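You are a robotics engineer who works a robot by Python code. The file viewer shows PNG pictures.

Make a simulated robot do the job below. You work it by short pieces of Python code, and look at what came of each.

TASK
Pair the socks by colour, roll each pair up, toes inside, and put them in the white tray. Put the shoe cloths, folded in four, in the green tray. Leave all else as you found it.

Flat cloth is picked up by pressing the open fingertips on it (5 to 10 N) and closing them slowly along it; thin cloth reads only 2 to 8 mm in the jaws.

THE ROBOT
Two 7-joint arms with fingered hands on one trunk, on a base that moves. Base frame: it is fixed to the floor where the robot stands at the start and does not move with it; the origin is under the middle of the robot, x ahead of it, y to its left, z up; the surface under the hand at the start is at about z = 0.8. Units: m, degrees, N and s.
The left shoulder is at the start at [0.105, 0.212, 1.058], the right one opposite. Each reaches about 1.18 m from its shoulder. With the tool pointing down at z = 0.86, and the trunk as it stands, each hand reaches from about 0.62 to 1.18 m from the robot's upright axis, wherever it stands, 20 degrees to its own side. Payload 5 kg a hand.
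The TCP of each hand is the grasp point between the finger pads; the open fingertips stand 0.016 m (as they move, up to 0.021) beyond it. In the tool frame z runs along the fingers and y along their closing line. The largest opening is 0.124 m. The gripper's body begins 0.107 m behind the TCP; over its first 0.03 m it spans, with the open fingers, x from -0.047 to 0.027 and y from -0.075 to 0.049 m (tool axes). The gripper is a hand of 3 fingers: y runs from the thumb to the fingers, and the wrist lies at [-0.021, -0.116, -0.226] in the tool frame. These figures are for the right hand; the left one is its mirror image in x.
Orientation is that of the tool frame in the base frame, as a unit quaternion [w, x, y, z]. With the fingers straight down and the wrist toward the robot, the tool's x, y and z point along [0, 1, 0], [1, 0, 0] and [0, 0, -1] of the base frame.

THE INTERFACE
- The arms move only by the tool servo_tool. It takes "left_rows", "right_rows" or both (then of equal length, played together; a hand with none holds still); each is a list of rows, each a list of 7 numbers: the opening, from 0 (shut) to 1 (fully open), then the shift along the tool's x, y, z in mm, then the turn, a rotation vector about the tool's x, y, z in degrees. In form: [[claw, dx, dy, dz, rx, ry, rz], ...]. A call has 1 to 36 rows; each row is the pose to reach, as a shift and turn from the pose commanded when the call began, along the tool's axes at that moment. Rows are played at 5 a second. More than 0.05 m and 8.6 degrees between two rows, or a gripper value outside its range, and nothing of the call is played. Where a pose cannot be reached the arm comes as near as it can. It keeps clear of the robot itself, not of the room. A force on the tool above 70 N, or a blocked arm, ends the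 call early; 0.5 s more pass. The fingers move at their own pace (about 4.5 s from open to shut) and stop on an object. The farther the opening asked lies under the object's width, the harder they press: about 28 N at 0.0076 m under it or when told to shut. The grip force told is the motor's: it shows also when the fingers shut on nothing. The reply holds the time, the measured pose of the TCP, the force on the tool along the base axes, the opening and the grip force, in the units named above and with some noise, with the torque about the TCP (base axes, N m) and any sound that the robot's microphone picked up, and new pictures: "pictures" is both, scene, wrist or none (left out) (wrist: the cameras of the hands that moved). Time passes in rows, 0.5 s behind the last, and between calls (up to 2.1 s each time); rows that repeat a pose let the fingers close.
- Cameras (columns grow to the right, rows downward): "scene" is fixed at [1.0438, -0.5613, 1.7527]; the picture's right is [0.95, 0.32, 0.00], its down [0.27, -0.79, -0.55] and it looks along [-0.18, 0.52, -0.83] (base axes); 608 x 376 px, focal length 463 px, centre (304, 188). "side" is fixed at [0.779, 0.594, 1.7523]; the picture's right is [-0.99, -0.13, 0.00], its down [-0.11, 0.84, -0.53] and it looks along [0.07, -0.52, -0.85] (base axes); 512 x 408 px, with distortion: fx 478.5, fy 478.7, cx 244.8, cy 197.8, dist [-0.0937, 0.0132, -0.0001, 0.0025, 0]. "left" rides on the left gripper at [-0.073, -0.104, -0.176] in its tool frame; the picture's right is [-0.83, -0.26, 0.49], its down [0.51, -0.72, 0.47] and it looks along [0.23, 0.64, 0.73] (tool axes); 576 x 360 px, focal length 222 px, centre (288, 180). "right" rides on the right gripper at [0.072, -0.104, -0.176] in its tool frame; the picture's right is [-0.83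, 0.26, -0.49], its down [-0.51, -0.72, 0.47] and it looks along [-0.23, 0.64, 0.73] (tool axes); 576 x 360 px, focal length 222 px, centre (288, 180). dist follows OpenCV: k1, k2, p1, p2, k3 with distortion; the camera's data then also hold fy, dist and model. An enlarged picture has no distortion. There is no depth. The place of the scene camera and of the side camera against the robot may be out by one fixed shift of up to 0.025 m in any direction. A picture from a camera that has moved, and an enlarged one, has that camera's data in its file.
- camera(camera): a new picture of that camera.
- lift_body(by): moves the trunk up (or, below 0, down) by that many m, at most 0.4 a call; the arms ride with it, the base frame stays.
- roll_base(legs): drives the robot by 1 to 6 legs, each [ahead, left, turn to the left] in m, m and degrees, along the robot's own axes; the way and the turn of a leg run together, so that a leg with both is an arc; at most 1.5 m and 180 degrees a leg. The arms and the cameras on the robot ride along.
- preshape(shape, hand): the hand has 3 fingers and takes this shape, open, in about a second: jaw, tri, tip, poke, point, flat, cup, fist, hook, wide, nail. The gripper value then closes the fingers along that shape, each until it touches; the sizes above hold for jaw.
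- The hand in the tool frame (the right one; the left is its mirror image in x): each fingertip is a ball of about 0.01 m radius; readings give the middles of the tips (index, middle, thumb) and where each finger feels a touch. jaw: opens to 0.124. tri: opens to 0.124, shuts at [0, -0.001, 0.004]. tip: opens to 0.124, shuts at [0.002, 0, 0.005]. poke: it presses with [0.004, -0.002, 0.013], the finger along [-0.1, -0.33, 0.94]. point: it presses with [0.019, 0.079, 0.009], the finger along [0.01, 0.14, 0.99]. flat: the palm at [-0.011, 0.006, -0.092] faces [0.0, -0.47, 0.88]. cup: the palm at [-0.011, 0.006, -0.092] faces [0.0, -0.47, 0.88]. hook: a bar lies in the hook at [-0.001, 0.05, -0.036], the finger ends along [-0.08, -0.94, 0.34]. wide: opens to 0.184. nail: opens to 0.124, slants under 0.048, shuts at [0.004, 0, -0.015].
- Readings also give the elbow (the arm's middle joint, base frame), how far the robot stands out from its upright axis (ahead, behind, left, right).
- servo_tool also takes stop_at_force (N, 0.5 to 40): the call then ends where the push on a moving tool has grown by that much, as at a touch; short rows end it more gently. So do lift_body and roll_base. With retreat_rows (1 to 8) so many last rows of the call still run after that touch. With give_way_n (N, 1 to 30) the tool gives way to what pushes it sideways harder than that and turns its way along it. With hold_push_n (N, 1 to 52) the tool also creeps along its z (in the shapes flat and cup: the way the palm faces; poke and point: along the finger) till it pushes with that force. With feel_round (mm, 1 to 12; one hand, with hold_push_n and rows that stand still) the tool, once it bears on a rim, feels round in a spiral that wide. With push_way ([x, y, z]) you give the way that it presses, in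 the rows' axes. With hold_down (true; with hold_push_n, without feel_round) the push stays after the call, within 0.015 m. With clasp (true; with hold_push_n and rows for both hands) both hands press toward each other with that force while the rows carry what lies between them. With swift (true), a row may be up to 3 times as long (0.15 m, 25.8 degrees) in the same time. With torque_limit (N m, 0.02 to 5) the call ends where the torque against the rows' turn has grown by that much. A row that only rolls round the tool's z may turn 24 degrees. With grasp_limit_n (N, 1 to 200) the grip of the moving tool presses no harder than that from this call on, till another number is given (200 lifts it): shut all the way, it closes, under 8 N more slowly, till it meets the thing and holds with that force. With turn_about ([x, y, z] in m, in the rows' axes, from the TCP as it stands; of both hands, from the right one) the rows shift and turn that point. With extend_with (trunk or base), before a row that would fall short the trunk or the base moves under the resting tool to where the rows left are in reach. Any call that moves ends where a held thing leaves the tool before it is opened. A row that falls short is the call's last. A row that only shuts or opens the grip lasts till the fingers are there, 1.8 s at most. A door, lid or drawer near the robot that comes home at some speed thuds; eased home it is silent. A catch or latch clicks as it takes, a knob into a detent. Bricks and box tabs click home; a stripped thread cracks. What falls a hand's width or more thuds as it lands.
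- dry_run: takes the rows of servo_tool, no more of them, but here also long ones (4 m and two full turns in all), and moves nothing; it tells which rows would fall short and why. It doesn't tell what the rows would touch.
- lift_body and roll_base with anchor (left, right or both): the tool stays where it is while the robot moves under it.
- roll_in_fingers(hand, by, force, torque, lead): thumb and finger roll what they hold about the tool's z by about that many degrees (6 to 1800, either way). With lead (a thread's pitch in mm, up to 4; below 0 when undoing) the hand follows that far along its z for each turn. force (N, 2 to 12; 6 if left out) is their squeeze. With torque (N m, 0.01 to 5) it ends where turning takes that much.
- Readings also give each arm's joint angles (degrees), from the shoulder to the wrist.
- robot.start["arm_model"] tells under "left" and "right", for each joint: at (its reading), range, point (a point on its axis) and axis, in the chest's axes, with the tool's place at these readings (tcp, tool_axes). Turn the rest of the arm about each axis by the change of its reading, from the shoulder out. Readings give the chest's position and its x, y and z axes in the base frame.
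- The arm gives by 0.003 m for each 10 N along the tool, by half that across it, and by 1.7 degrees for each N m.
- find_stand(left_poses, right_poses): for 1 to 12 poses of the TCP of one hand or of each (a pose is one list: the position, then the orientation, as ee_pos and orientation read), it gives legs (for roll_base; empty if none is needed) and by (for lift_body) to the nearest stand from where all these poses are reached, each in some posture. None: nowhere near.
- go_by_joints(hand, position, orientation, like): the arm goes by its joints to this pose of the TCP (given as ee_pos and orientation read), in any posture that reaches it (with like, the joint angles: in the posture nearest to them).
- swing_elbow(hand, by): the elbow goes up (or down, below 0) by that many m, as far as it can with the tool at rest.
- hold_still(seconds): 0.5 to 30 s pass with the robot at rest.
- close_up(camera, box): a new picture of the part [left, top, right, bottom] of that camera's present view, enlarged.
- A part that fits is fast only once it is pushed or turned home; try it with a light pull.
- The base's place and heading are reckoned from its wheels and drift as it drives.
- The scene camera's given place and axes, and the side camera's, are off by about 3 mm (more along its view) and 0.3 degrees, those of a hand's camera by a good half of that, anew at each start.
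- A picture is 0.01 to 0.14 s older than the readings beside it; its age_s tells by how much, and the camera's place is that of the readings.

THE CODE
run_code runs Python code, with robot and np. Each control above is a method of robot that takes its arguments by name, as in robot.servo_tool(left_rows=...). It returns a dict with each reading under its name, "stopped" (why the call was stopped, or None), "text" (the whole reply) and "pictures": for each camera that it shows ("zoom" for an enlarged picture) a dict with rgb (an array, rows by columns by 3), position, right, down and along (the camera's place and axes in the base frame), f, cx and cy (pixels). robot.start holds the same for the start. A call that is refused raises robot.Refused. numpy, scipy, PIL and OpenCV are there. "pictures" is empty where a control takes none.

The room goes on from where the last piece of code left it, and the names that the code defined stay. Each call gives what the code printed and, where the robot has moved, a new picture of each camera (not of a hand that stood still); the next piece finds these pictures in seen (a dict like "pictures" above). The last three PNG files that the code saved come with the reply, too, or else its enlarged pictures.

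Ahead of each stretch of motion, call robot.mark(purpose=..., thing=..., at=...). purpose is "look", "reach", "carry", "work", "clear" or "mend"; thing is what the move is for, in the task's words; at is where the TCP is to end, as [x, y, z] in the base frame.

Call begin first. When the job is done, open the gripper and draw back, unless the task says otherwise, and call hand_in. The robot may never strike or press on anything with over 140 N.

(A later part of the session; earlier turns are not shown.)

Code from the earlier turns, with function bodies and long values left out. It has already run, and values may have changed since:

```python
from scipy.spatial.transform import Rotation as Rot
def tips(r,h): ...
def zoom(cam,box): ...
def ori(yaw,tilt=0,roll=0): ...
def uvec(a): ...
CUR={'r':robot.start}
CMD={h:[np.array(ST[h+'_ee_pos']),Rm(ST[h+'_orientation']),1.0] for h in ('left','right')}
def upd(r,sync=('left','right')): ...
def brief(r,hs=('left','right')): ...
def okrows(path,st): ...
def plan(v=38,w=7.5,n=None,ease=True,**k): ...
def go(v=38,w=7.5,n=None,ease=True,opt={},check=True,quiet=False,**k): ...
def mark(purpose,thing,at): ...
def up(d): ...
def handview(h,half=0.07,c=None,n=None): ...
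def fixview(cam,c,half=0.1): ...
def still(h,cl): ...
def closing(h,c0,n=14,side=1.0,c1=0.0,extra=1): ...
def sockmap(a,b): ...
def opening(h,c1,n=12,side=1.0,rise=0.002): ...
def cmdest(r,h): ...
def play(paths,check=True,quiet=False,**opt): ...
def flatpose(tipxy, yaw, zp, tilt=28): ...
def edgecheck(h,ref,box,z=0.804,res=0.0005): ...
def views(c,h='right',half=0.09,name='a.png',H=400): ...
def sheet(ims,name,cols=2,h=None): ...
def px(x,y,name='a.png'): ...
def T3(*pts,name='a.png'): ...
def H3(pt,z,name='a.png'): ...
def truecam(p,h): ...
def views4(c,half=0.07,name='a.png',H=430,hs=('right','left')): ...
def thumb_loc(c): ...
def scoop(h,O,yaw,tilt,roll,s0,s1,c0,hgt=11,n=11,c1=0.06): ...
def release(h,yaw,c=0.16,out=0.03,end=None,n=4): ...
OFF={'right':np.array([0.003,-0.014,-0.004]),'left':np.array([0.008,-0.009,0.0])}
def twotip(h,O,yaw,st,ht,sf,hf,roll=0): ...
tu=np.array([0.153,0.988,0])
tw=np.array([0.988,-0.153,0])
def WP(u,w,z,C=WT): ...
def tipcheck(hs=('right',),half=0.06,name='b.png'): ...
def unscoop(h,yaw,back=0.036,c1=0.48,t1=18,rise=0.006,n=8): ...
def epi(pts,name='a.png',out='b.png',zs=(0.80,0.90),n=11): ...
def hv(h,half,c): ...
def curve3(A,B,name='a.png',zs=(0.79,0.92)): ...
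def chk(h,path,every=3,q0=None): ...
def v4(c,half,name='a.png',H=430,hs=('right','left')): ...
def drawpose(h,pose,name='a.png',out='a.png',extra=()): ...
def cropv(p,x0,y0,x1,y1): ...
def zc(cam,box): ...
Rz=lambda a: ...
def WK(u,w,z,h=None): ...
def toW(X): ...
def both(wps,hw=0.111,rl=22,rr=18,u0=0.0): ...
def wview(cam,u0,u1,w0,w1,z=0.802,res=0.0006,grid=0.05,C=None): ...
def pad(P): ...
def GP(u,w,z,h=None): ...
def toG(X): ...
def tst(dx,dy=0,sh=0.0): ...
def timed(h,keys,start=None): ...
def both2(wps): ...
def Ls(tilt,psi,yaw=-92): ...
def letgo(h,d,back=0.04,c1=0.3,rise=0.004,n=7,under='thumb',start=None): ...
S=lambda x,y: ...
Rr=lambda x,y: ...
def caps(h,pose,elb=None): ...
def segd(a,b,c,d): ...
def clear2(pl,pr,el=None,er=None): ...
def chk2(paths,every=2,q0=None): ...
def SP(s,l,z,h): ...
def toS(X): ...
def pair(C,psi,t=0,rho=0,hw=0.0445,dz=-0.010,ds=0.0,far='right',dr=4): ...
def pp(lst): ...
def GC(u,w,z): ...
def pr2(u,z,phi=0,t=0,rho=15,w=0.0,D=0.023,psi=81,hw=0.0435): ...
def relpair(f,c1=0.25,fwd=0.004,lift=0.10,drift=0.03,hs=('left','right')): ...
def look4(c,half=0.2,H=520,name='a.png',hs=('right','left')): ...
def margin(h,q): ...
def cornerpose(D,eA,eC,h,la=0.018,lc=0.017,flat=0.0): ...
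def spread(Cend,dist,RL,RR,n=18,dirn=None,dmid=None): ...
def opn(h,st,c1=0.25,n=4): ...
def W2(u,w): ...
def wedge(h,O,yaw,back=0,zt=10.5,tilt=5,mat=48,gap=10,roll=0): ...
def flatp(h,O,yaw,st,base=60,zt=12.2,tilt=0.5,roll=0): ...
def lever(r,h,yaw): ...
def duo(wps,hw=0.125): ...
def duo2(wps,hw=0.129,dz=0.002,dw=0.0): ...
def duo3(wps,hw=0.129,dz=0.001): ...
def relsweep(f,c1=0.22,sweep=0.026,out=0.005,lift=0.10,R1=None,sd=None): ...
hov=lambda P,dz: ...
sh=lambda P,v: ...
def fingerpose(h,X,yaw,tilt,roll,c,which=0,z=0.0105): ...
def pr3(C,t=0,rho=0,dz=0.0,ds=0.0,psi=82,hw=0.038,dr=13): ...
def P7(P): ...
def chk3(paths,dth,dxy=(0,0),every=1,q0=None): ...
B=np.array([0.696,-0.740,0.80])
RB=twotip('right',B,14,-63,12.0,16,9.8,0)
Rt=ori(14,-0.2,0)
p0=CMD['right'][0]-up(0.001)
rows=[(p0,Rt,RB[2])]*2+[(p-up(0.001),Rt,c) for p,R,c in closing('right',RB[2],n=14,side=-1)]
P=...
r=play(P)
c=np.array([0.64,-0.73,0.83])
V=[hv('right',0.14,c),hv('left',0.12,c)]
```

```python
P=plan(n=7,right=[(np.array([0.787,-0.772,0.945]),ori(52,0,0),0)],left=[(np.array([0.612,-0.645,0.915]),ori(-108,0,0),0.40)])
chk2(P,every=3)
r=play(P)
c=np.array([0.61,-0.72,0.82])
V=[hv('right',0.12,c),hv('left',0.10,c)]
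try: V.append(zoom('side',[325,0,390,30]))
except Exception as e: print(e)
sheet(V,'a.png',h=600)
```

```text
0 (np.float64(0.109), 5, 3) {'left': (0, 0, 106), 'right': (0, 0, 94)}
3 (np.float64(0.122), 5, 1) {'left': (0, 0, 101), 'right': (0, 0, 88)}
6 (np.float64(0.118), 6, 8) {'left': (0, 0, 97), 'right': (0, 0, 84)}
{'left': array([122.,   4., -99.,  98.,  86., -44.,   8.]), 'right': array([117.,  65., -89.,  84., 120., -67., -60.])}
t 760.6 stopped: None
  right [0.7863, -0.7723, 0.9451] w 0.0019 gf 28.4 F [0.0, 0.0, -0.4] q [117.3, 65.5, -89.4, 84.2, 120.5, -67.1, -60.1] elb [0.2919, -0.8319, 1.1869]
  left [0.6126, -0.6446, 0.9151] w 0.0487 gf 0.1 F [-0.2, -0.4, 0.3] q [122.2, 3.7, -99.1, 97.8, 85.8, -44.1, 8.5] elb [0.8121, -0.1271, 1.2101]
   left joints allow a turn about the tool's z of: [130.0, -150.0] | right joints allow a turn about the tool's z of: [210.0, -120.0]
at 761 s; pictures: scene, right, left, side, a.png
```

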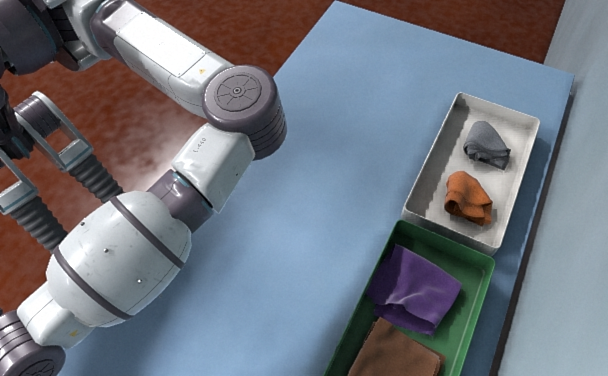

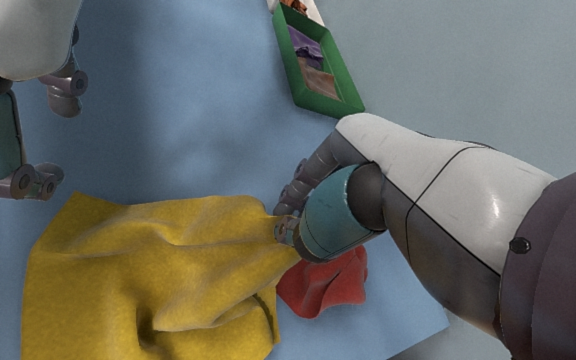

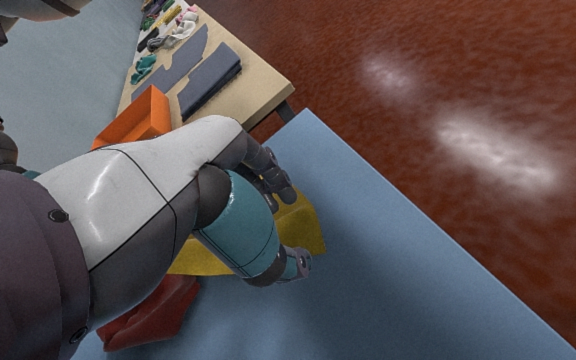

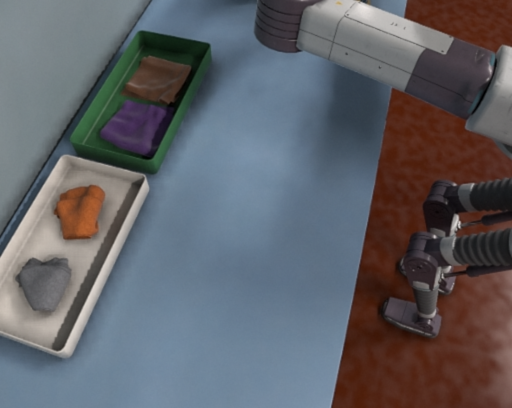

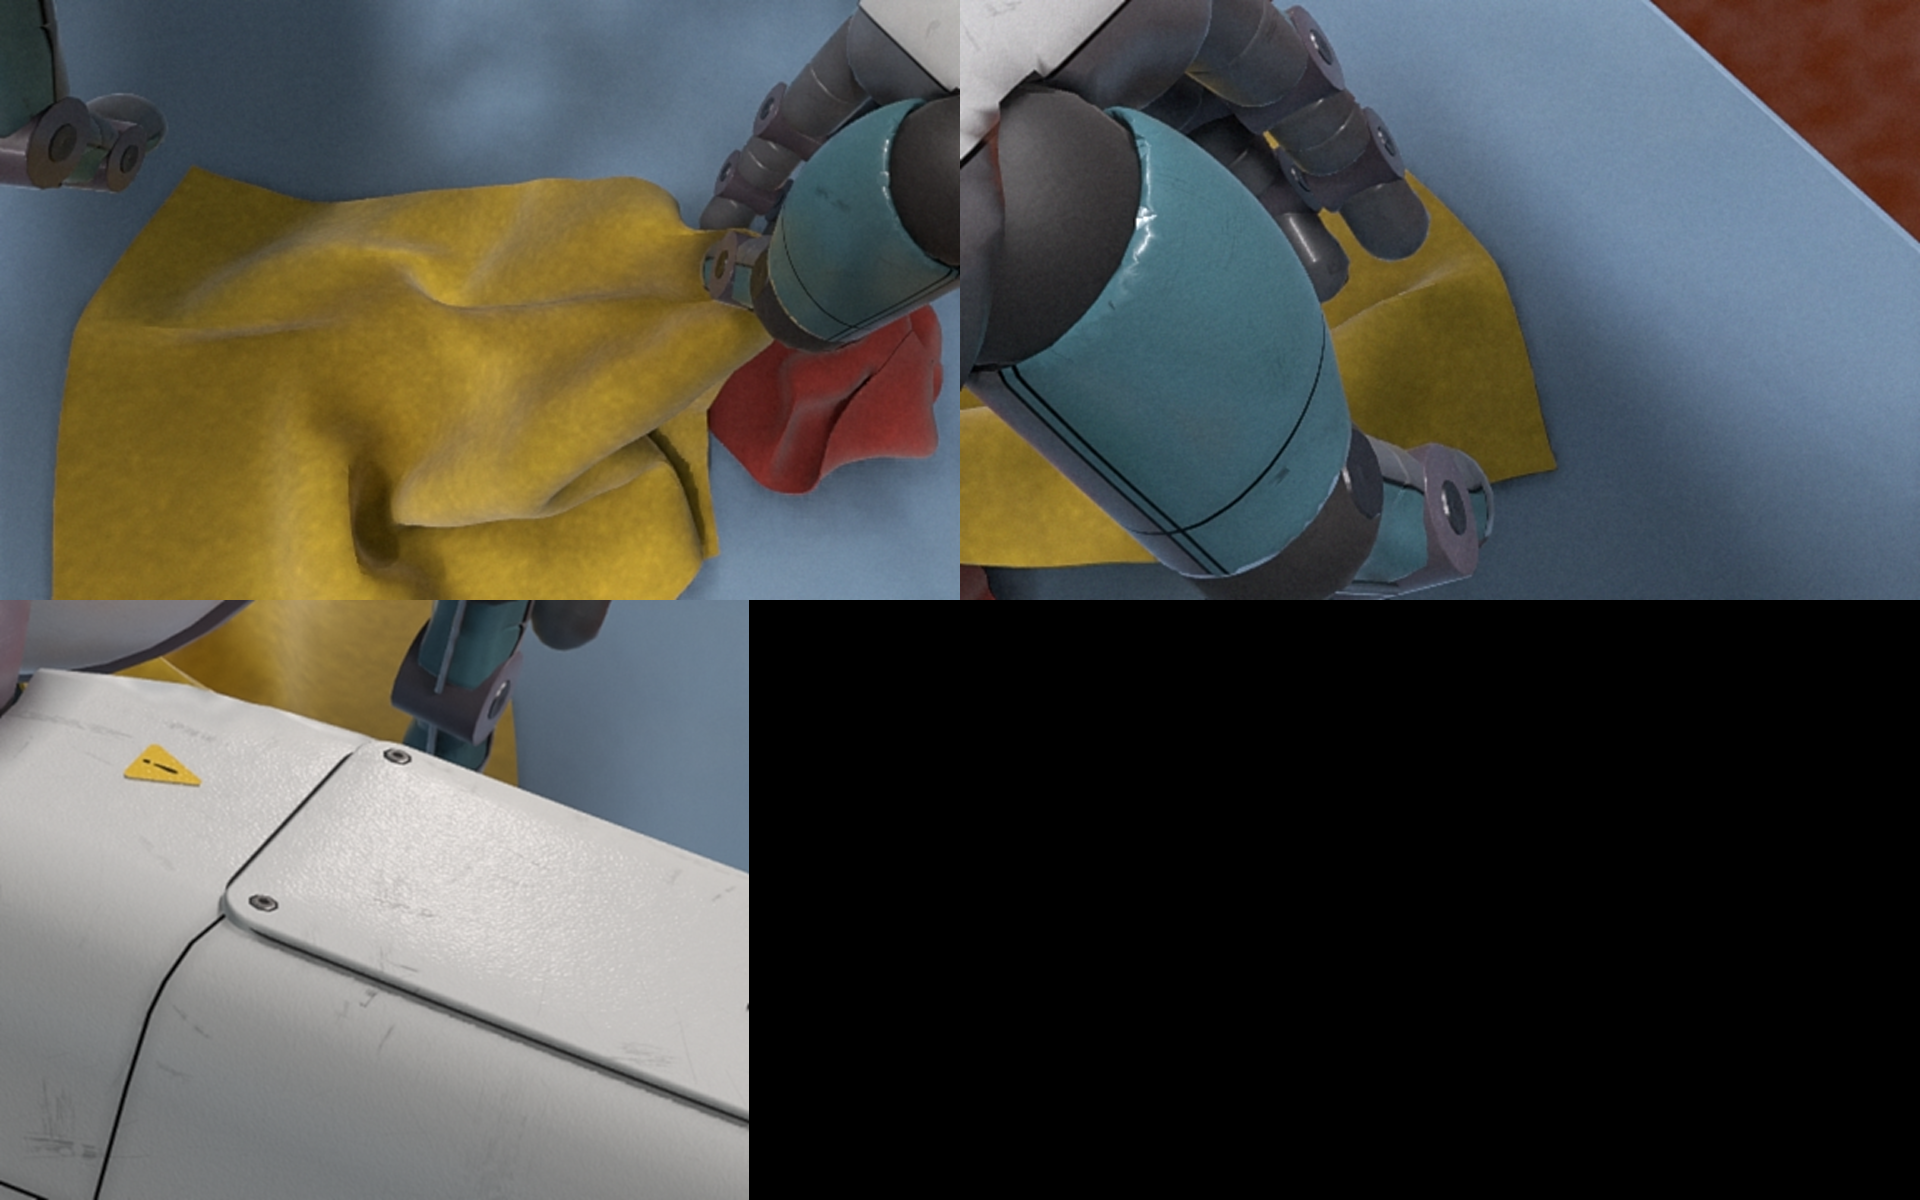

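```python
for nm,pts in [('C',((192,166),(1557,468))),('k',((76,325),(1497,268)))]:
    X,e=T3(*pts); print(nm,X,e)
for nm,pt,z in [('C L',(1557,468),0.802),('e side',(1530,370),0.802),('e side',(1497,268),0.802),('e sh',(1492,482),0.802),('C R',(192,166),0.802),('sh R',(260,190),0.803),('sh R',(325,203),0.806),('side R',(135,240),0.802),('side R',(76,325),0.802),('rise',(200,290),0.805),('rise',(270,240),0.805),('rise L',(1350,370),0.805)]:
    print(nm,H3(pt,z).round(4))
curve3([(325,203),(420,192),(530,180)],[(1492,482),(1300,530),(1160,563),(965,565)],zs=(0.79,0.96))
```

```text
C [ 0.6151 -0.6547  0.8118] [0.0016 0.0016]
k [ 0.5864 -0.7191  0.813 ] [0.0027 0.0027]
C L [ 0.6179 -0.6584  0.802 ]
e side [ 0.6043 -0.6882  0.802 ]
e side [ 0.5892 -0.7252  0.802 ]
e sh [ 0.6366 -0.6698  0.802 ]
C R [ 0.6119 -0.6502  0.802 ]
sh R [ 0.6361 -0.6655  0.803 ]
sh R [ 0.6608 -0.6765  0.806 ]
side R [ 0.5952 -0.6838  0.802 ]
side R [ 0.5809 -0.7164  0.802 ]
rise [ 0.6165 -0.7108  0.805 ]
rise [ 0.6397 -0.692   0.805 ]
rise L [ 0.6527 -0.7361  0.805 ]
(325, 203) [([0.661, -0.679, 0.812], 1.7)]
(420, 192) [([0.698, -0.691, 0.842], 0.7)]
(530, 180) [([0.737, -0.707, 0.882], 1.4)]
at 761 s; pictures: none, as the robot has not moved
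```

```python
C_=np.array([0.617,-0.657,0.80]); yl=-77
LC=twotip('left',C_,yl,-1,11.3,71,10.6,0)
r0=CMD['right']
P={'left':timed('left',[(4,LC[0]+up(0.05),ori(-88,0,0),0.41),(8,LC[0]+up(0.012),LC[1],LC[2]),(10,LC[0]+up(0.005),LC[1],LC[2])]),
   'right':timed('right',[(5,r0[0]+np.array([-0.006,0.003,-0.006]),r0[1],0),(10,np.array([0.757,-0.755,0.915]),ori(58,0,0),0)])}
chk2(P,every=3)
mark('reach','yellow shoe cloth',LC[0])
r=play(P)
r=play({'left':[tuple(CMD['left'])]*3},hold_push_n=6); print(lever(r,'left',yl),[(a-OFF['left']).round(4) for a in tips(r,'left')])
c=np.array([0.63,-0.69,0.81])
V=[hv('right',0.10,c),hv('left',0.07,c)]
sheet(V,'a.png',h=600)
```

```text
0 (np.float64(0.116), 6, 8) {'left': (0, 0, 98), 'right': (0, 0, 84)}
3 (np.float64(0.103), 5, 1) {'left': (0, 0, 95), 'right': (0, 0, 85)}
6 (np.float64(0.093), 6, 1) {'left': (0, 0, 95), 'right': (0, 0, 86)}
9 (np.float64(0.079), 5, 0) {'left': (0, 0, 95), 'right': (0, 0, 88)}
{'left': array([ 117.,   -2., -105.,   96.,   54.,  -51.,   57.]), 'right': array([115.,  68., -90.,  88., 122., -67., -66.])}
t 763.2 stopped: None
  left [0.621, -0.6781, 0.8201] w 0.0502 gf 0.1 F [0.4, -0.1, 2.8] q [111.2, -1.0, -99.8, 95.7, 51.6, -55.8, 52.1] elb [0.79, -0.162, 1.118]
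  right [0.7573, -0.7547, 0.9149] w 0.0019 gf 28.2 F [-0.1, -0.3, 0.0] q [114.5, 67.6, -89.5, 88.1, 121.5, -67.0, -65.6] elb [0.273, -0.834, 1.1781]
   left_touch: [[-0.0139, 0.0373, 0.0164], -, -] | left joints allow a turn about the tool's z of: [80.0, -100.0] | right joints allow a turn about the tool's z of: [210.0, -120.0]
t 764.3 stopped: None
  left [0.6206, -0.6782, 0.8196] w 0.0512 gf 0.2 F [1.4, 0.0, 7.2] q [111.0, -1.0, -99.8, 95.8, 51.2, -55.7, 52.3] elb [0.79, -0.1609, 1.117]
   left_mean force: [0.11, 0.12, 4.45] | left_touch: [[-0.0143, 0.0371, 0.0163], -, -] | right_mean force: [0.14, -0.19, -0.03] | left joints allow a turn about the tool's z of: [80.0, -100.0]
(25, 7.2) [array([ 0.6248, -0.7275,  0.8115]), array([ 0.648 , -0.7218,  0.8125]), array([ 0.6166, -0.6558,  0.8137])]
at 764 s; pictures: scene, right, left, side, a.png
```

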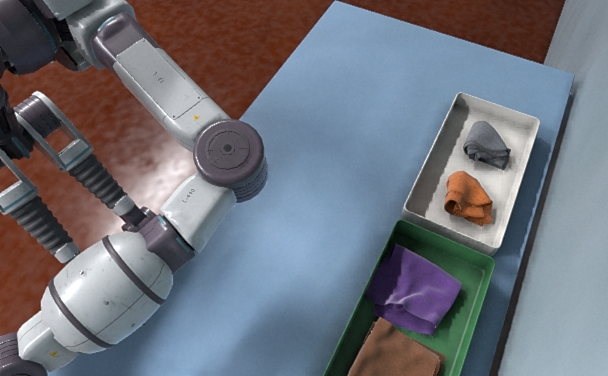

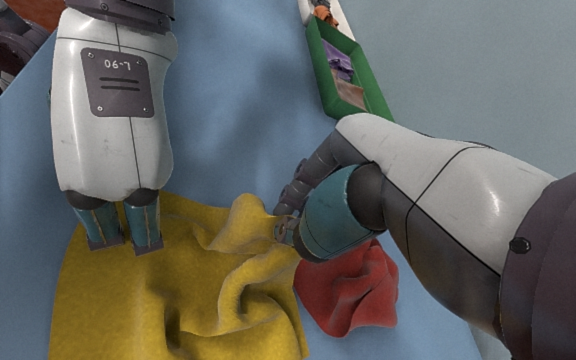

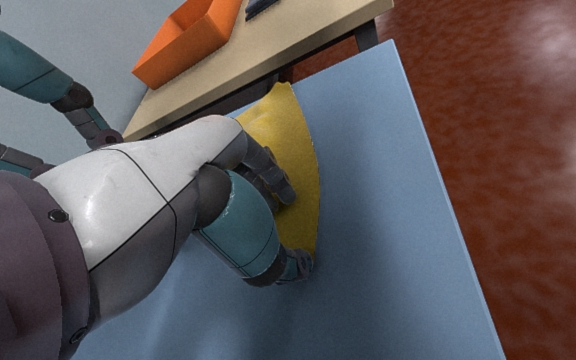

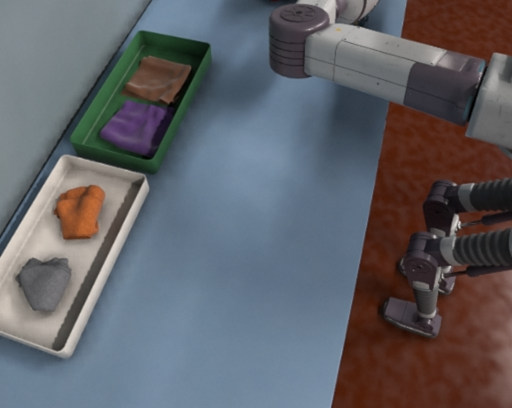

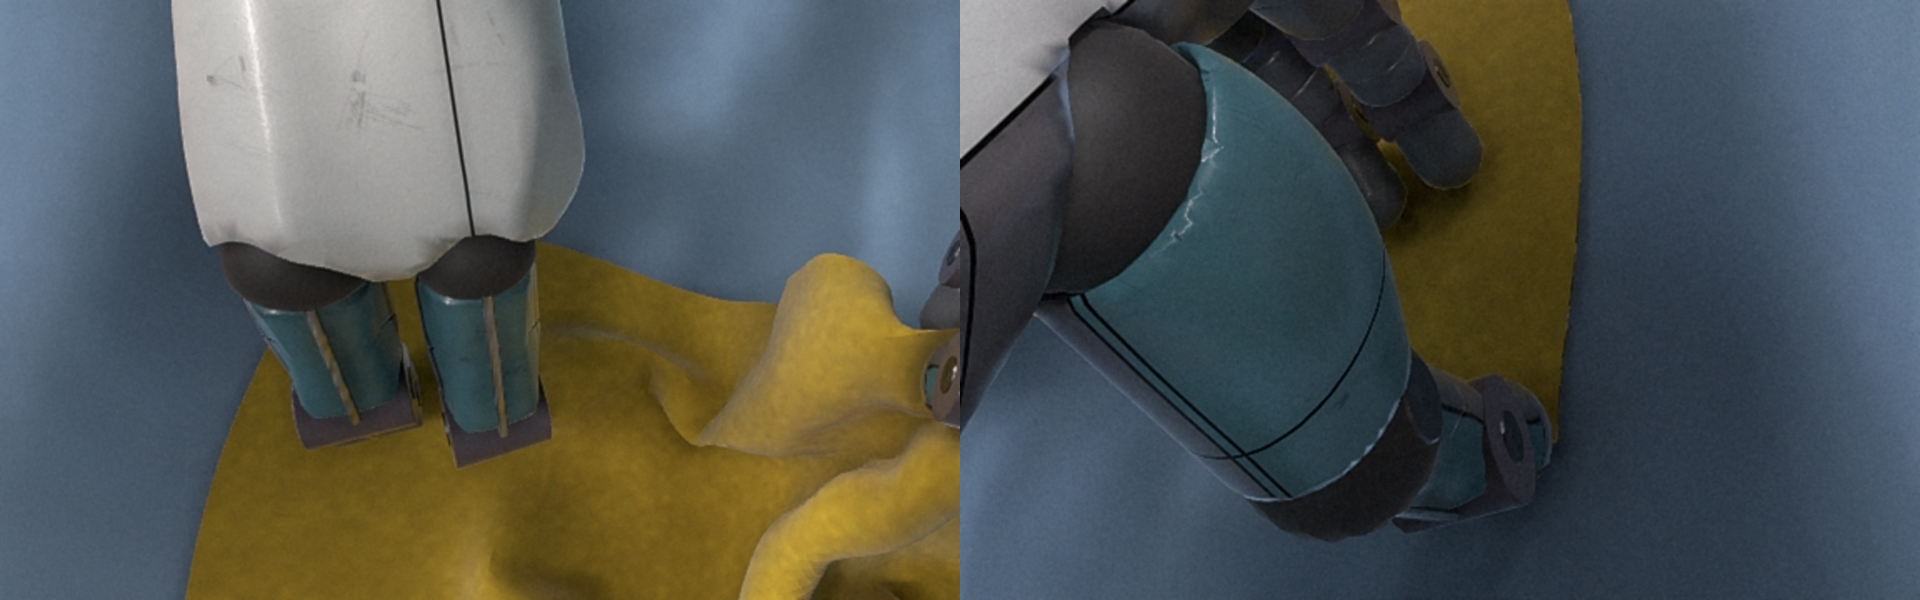

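```python
tl=np.degrees(np.arcsin(LC[1][2,1])); print(tl)
Rt=ori(yl,tl+0.9,-0.5)
rows=[(p,Rt,c) for p,R,c in closing('left',LC[2],n=14,side=-1)]
mark('work','yellow shoe cloth',rows[-1][0])
r=play({'left':rows},hold_push_n=7); print(lever(r,'left',yl),[(a-OFF['left']).round(4) for a in tips(r,'left')])
c=np.array([0.625,-0.675,0.81])
V=[hv('right',0.10,c),hv('left',0.06,c)]
sheet(V,'a.png',h=600)
```

```text
-0.5570247509728303
t 767.8 stopped: None
  left [0.615, -0.6569, 0.8188] w 0.0071 gf 27.9 F [-1.3, -2.1, 8.8] q [110.2, 1.6, -99.6, 99.8, 49.0, -56.2, 54.0] elb [0.798, -0.1411, 1.1111]
   left_mean force: [-0.64, -2.08, 8.25] | left_touch: [[-0.0121, 0.0141, 0.0162], -, -] | right_mean force: [-0.12, -0.39, -0.03] | left joints allow a turn about the tool's z of: [100.0, -120.0]
(-7, 8.8) [array([ 0.6153, -0.6841,  0.8118]), array([ 0.6357, -0.6769,  0.8126]), array([ 0.6179, -0.6655,  0.8155])]
at 768 s; pictures: scene, left, side, a.png
```

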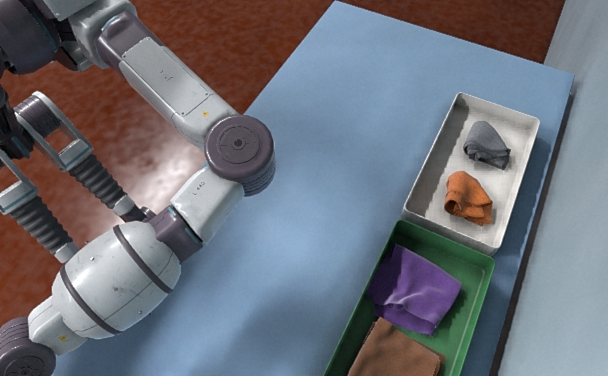

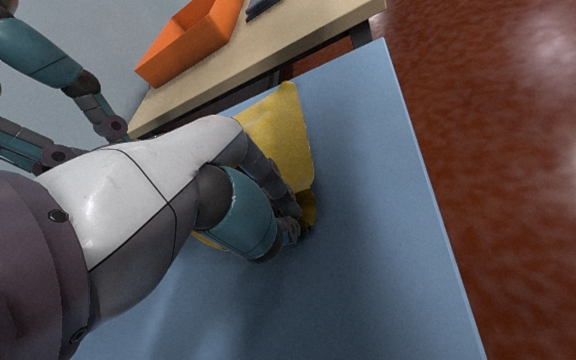

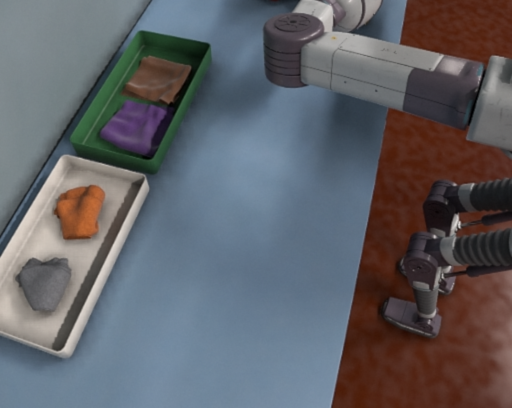

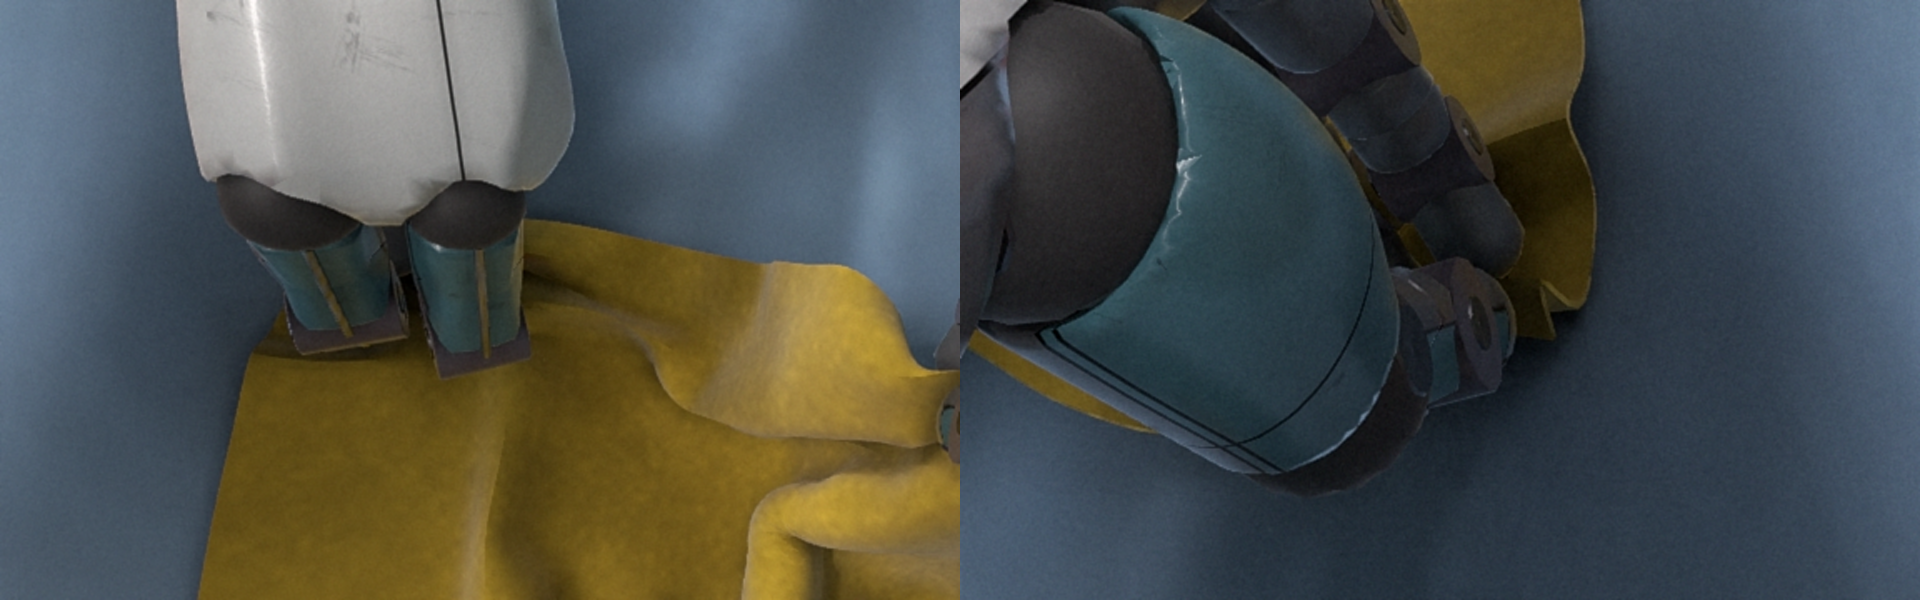

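```python
pl=np.array(CUR['r']['left_ee_pos']); CMD['left'][0]=pl
P=plan(n=9,left=[(pl+up(0.02),CMD['left'][1],0),(np.array([0.625,-0.635,0.915]),ori(-92,0,0),0)],right=[(np.array([0.775,-0.745,0.96]),ori(58,0,0),0)])
chk2(P,every=4)
mark('carry','yellow shoe cloth',[0.70,-0.69,0.94])
r=play(P)
c=np.array([0.635,-0.66,0.89])
V=[hv('right',0.12,c),hv('left',0.07,c)]
sheet(V,'a.png',h=600)
```

```text
0 (np.float64(0.094), 5, 2) {'left': (0, 0, 99), 'right': (0, 0, 87)}
4 (np.float64(0.098), 6, 3) {'left': (0, 0, 101), 'right': (0, 0, 87)}
8 (np.float64(0.102), 6, 3) {'left': (0, 0, 102), 'right': (0, 0, 87)}
{'left': array([118.,   6., -95., 102.,  68., -52.,  32.]), 'right': array([118.,  66., -88.,  87., 121., -70., -62.])}
t 770.1 stopped: None
  left [0.626, -0.6344, 0.9108] w 0.0065 gf 27.9 F [-0.3, -0.4, 0.1] q [118.2, 5.8, -95.6, 102.4, 68.2, -51.8, 32.0] elb [0.817, -0.111, 1.1793]
  right [0.7754, -0.7452, 0.9593] w 0.0019 gf 28.4 F [-0.3, -0.4, -0.3] q [118.7, 65.7, -89.6, 87.4, 121.8, -69.6, -62.4] elb [0.29, -0.8322, 1.1929]
   left joints allow a turn about the tool's z of: [140.0, -150.0] | right joints allow a turn about the tool's z of: [210.0, -120.0]
at 770 s; pictures: scene, right, left, side, a.png
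```

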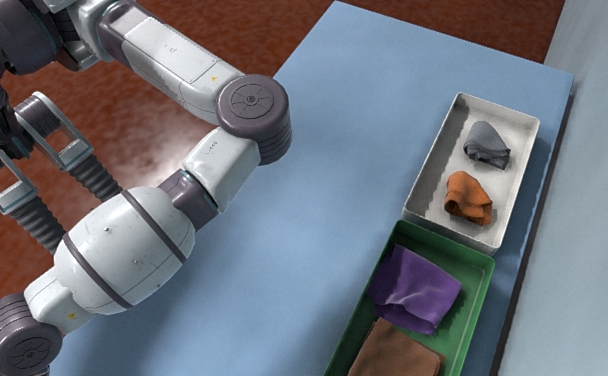

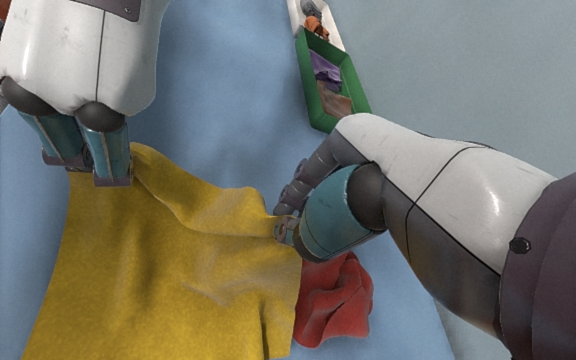

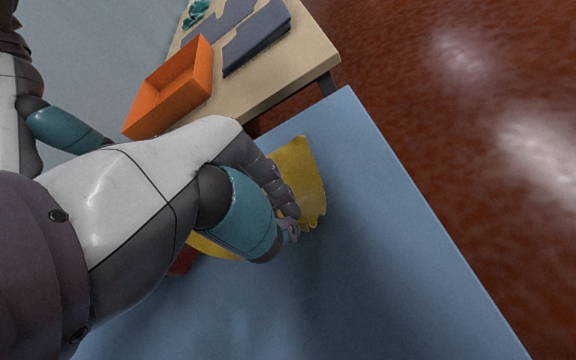

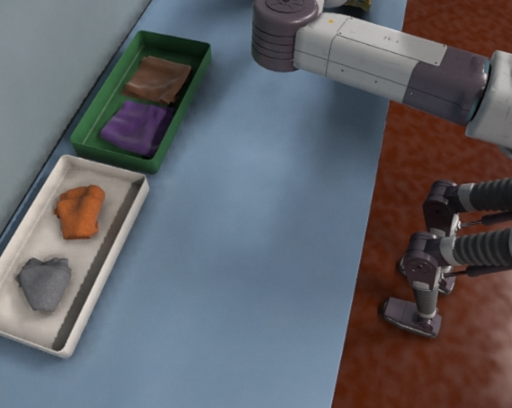

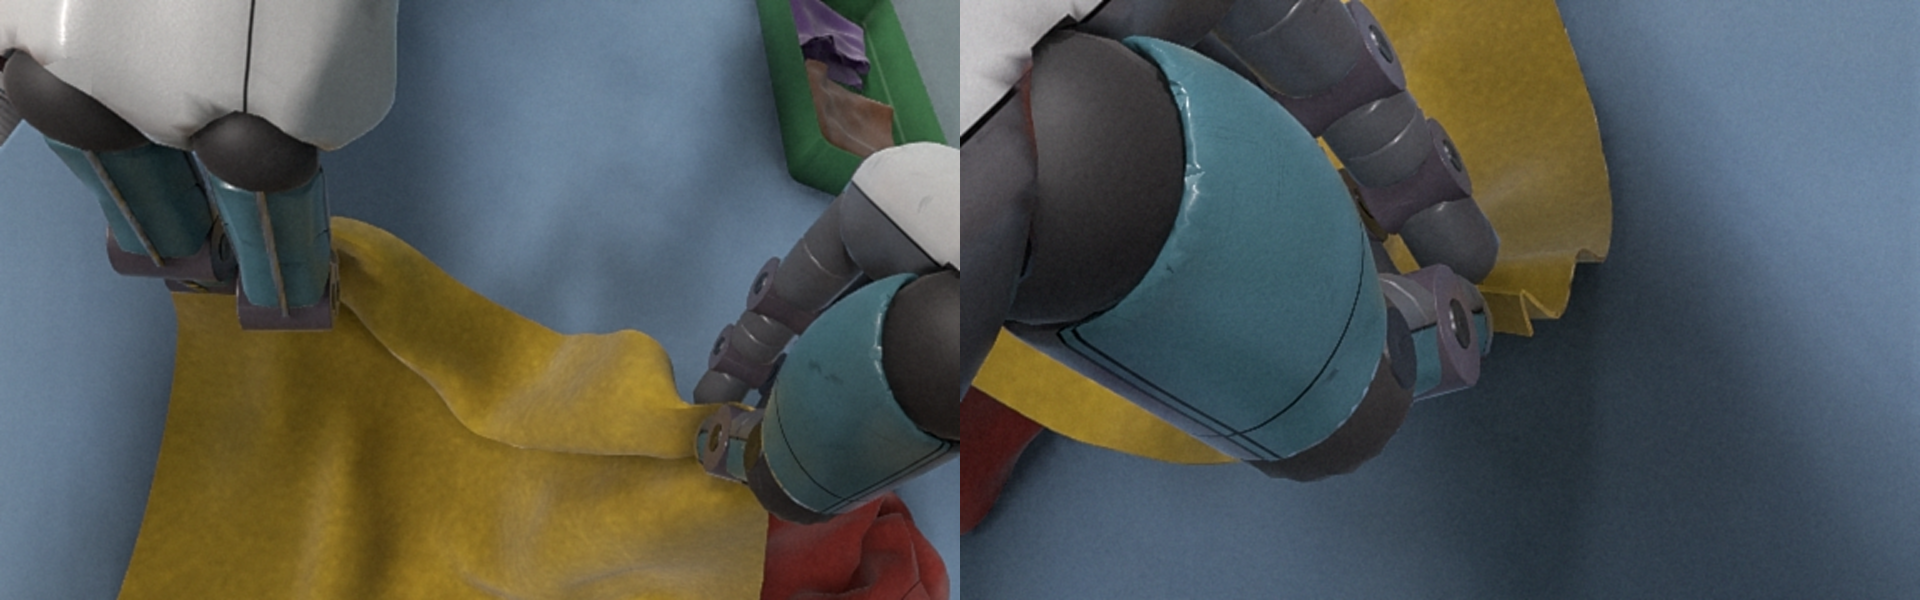

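```python
def wide(C,psi,t=0,hw=0.11,dz=0.0,ds=0.0,rho=0): return pair(C,psi,t,rho,hw=hw,dz=dz,ds=ds,dr=0)
W=[wide([0.71,-0.665,1.02],58,hw=0.098),wide([0.76,-0.60,1.11],35,hw=0.103),wide([0.85,-0.51,1.125],0,hw=0.108),wide([0.90,-0.45,1.12],-27,hw=0.11)]
P=plan(v=30,w=6.5,**pp(W)); print(len(P['left'])); q=chk2(P,every=3)
W3=[wide(WK(-0.10,0.10,1.09),-9),wide(WK(-0.10,0.04,1.01),-9),wide(WK(-0.10,-0.07,0.93),-9),wide(WK(-0.10,-0.04,0.90),-9,t=8),wide(WK(-0.10,0.07,0.83),-9,t=15)]
chk3(pp(W3),20,q0=q)
W3=[wide(WK(-0.10,0.10,1.09),3),wide(WK(-0.10,0.04,1.01),3),wide(WK(-0.10,-0.07,0.93),3),wide(WK(-0.10,-0.04,0.90),3,t=8),wide(WK(-0.10,0.07,0.83),3,t=15)]
chk3(pp(W3),20,q0=q)
```

```text
23
0 (np.float64(0.102), 6, 3) {'left': (0, 0, 102), 'right': (0, 0, 87)}
3 (np.float64(0.104), 6, 8) {'left': (0, 0, 100), 'right': (0, 0, 88)}
6 (np.float64(0.091), 7, 8) {'left': (0, 0, 98), 'right': (0, 0, 92)}
9 (np.float64(0.077), 6, 8) {'left': (0, 0, 96), 'right': (0, 0, 97)}
12 (np.float64(0.073), 6, 8) {'left': (0, 0, 90), 'right': (0, 0, 102)}
15 (np.float64(0.082), 6, 8) {'left': (0, 0, 81), 'right': (0, 0, 106)}
18 (np.float64(0.099), 6, 8) {'left': (0, 0, 71), 'right': (0, 0, 111)}
21 (np.float64(0.117), 6, 8) {'left': (0, 0, 62), 'right': (0, 0, 114)}
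22 (np.float64(0.118), 6, 8) {'left': (0, 0, 61), 'right': (0, 0, 114)}
{'left': array([ 147.,   11., -124.,   62.,  147., -112., -145.]), 'right': array([142.,  50., -99., 115.,  71., -80.,  73.])}
0 (np.float64(0.118), 6, 8) {'left': (0, 0, 57), 'right': (0, 0, 114)}
1 (np.float64(0.118), 6, 8) {'left': (0, 0, 74), 'right': (0, 0, 124)}
2 (np.float64(0.118), 6, 8) {'left': (0, 0, 96), 'right': (0, 0, 139)}
3 (np.float64(0.118), 6, 8) {'left': (0, 0, 96), 'right': (0, 0, 138)}
4 (np.float64(0.118), 6, 8) {'left': (0, 0, 79), 'right': (0, 0, 123)}
{'left': array([ 136.,   15., -132.,   80.,  131.,  -75., -143.]), 'right': array([ 120.,   50., -115.,  123.,   20.,  -74.,  104.])}
0 (np.float64(0.118), 6, 8) {'left': (0, 0, 63), 'right': (0, 0, 110)}
1 (np.float64(0.118), 6, 8) {'left': (0, 0, 79), 'right': (0, 0, 120)}
2 (np.float64(0.118), 6, 8) {'left': (0, 0, 100), 'right': (0, 0, 136)}
3 (np.float64(0.118), 6, 8) {'left': (0, 0, 100), 'right': (0, 0, 135)}
4 (np.float64(0.118), 6, 8) {'left': (0, 0, 84), 'right': (0, 0, 119)}
{'left': array([ 137.,   17., -132.,   84.,  133.,  -70., -132.]), 'right': array([ 117.,   54., -111.,  120.,   20.,  -60.,   91.])}
at 770 s; pictures: none, as the robot has not moved
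```

```python
FR={'O':WK(-0.08,0.085,0.0),'psi':6.0}
def FK(u,w,z): return np.array([FR['O'][0],FR['O'][1],z])+uvec(FR['psi']+90)*u+uvec(FR['psi'])*w
def toF(X): d=np.array(X)-FR['O']; return np.round([1000*d@uvec(FR['psi']+90),1000*d@uvec(FR['psi']),1000*(X[2]-0.8)],1)
def fview(cam,u0,u1,w0,w1,z=0.803,res=0.0004):
    global tu,tw
    a,b=tu,tw; tu,tw=uvec(FR['psi']+90),uvec(FR['psi'])
    try: return wview(cam,u0,u1,w0,w1,z=z,res=res,C=FR['O'])
    finally: tu,tw=a,b
b0=np.array([0.2128,-0.1343,0]); tgt=b0+Rot.from_euler('z',-20,degrees=True).apply(FK(0,-0.01,0)-b0); print(tgt,FK(0,0,0))
W=[wide([0.71,-0.665,1.02],58,hw=0.098),wide([0.76,-0.60,1.10],38,hw=0.103),wide([0.85,-0.505,1.115],8,hw=0.108),wide([tgt[0],tgt[1],1.11],-14,hw=0.11)]
P=plan(v=30,w=6.5,**pp(W)); print(len(P['left'])); q=chk2(P,every=6)
mark('carry','yellow shoe cloth',FK(0,-0.01,1.11))
r=play(P)
r=robot.roll_base(legs=[[0,0,19.8]]); upd(r); brief(r); print(r['robot x, y, heading'],r['stopped'])
look4(FK(0,-0.01,0.97),0.22,H=500)
```

```text
[ 0.8972049  -0.43213201  0.        ] [ 0.96774  -0.179045  0.      ]
22
0 (np.float64(0.102), 6, 3) {'left': (0, 0, 102), 'right': (0, 0, 87)}
6 (np.float64(0.092), 6, 8) {'left': (0, 0, 99), 'right': (0, 0, 92)}
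12 (np.float64(0.081), 6, 8) {'left': (0, 0, 91), 'right': (0, 0, 100)}
18 (np.float64(0.105), 6, 8) {'left': (0, 0, 76), 'right': (0, 0, 109)}
21 (np.float64(0.118), 6, 8) {'left': (0, 0, 71), 'right': (0, 0, 111)}
{'left': array([ 136.,   23., -100.,   72.,  137., -112., -120.]), 'right': array([141.,  50., -99., 112.,  73., -71.,  59.])}
t 775.2 stopped: None
  left [0.9191, -0.3135, 1.1144] w 0.0062 gf 27.9 F [-0.1, -0.5, 0.5] q [133.9, 23.0, -95.7, 71.5, 134.4, -113.7, -117.6] elb [0.831, 0.034, 1.3028]
  right [0.8682, -0.5359, 1.1073] w 0.0019 gf 27.9 F [-0.3, -0.2, -0.1] q [139.8, 50.5, -97.9, 111.9, 73.0, -71.6, 59.4] elb [0.3941, -0.7911, 1.3059]
   left joints allow a turn about the tool's z of: [50.0, -310.0] | right joints allow a turn about the tool's z of: [140.0, -210.0]
t 777.2 stopped: None
  left [0.9403, -0.0664, 1.1144] w 0.0062 gf 28.1 F [0.1, -0.6, 0.4] q [133.8, 22.8, -95.6, 71.4, 134.1, -114.0, -117.9] elb [0.74, 0.23, 1.303]
  right [0.9663, -0.293, 1.1075] w 0.0019 gf 28.3 F [-0.1, 0.0, -0.4] q [139.9, 50.5, -97.9, 111.9, 73.0, -71.6, 59.3] elb [0.605, -0.692, 1.3058]
[0.2169, -0.1322, -0.3] None
at 778 s; pictures: scene, right, left, side, a.png
```

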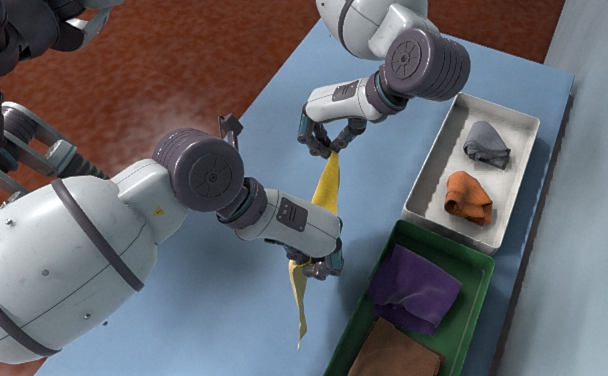

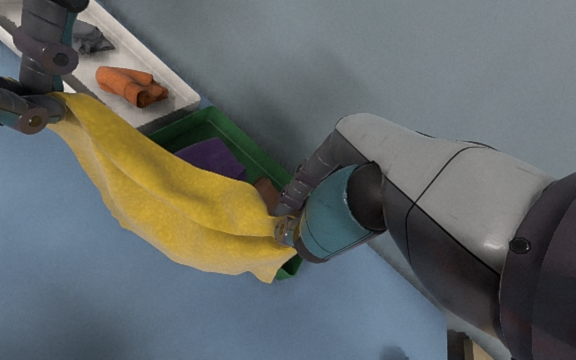

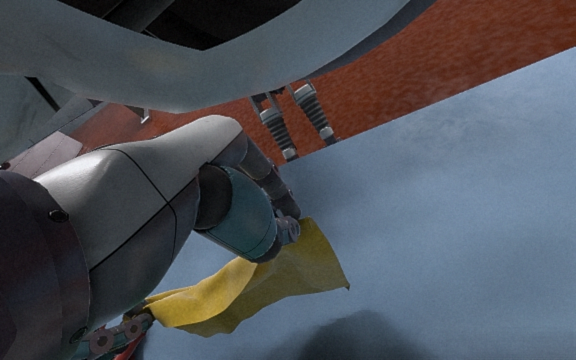

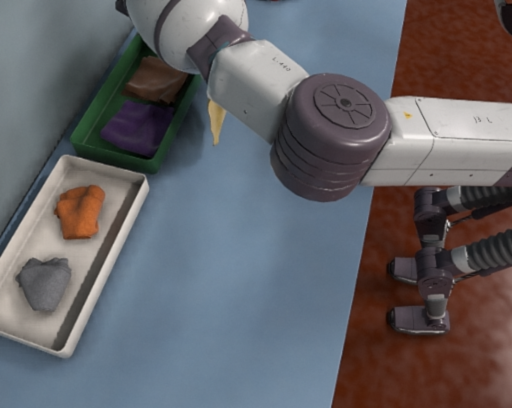

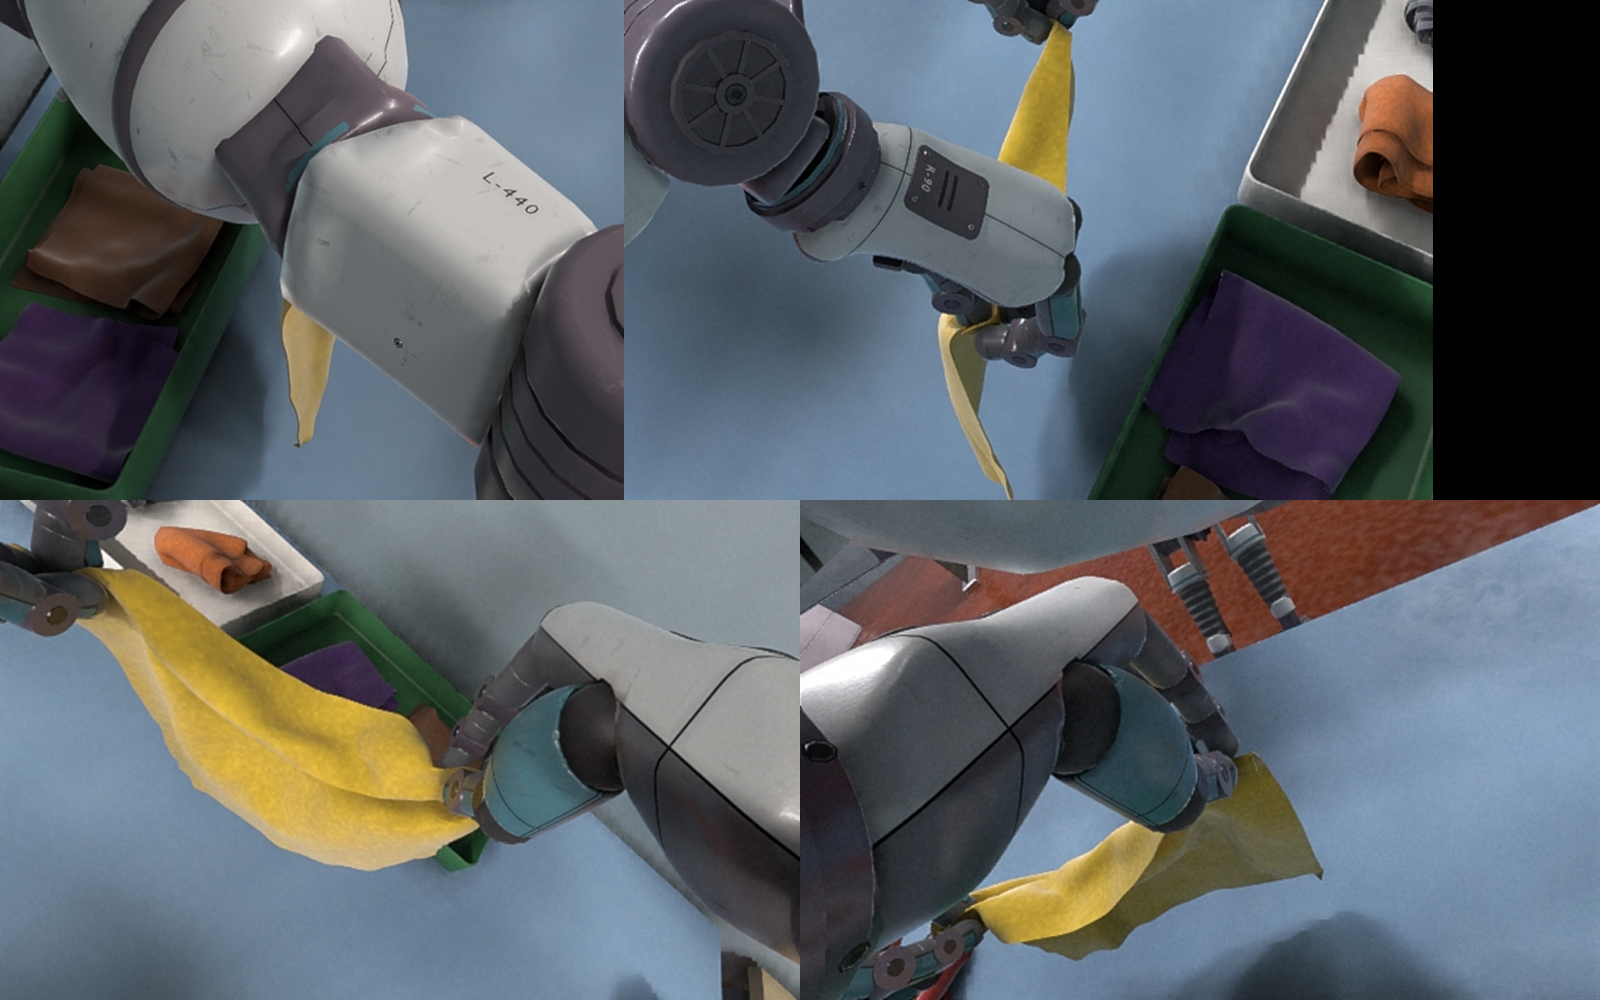

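```python
tipcheck(('right','left'),half=0.05,name='b.png')
look4(FK(0,-0.01,0.95),0.26,H=500)
```

```text
at 780 s; pictures: b.png, a.png
```

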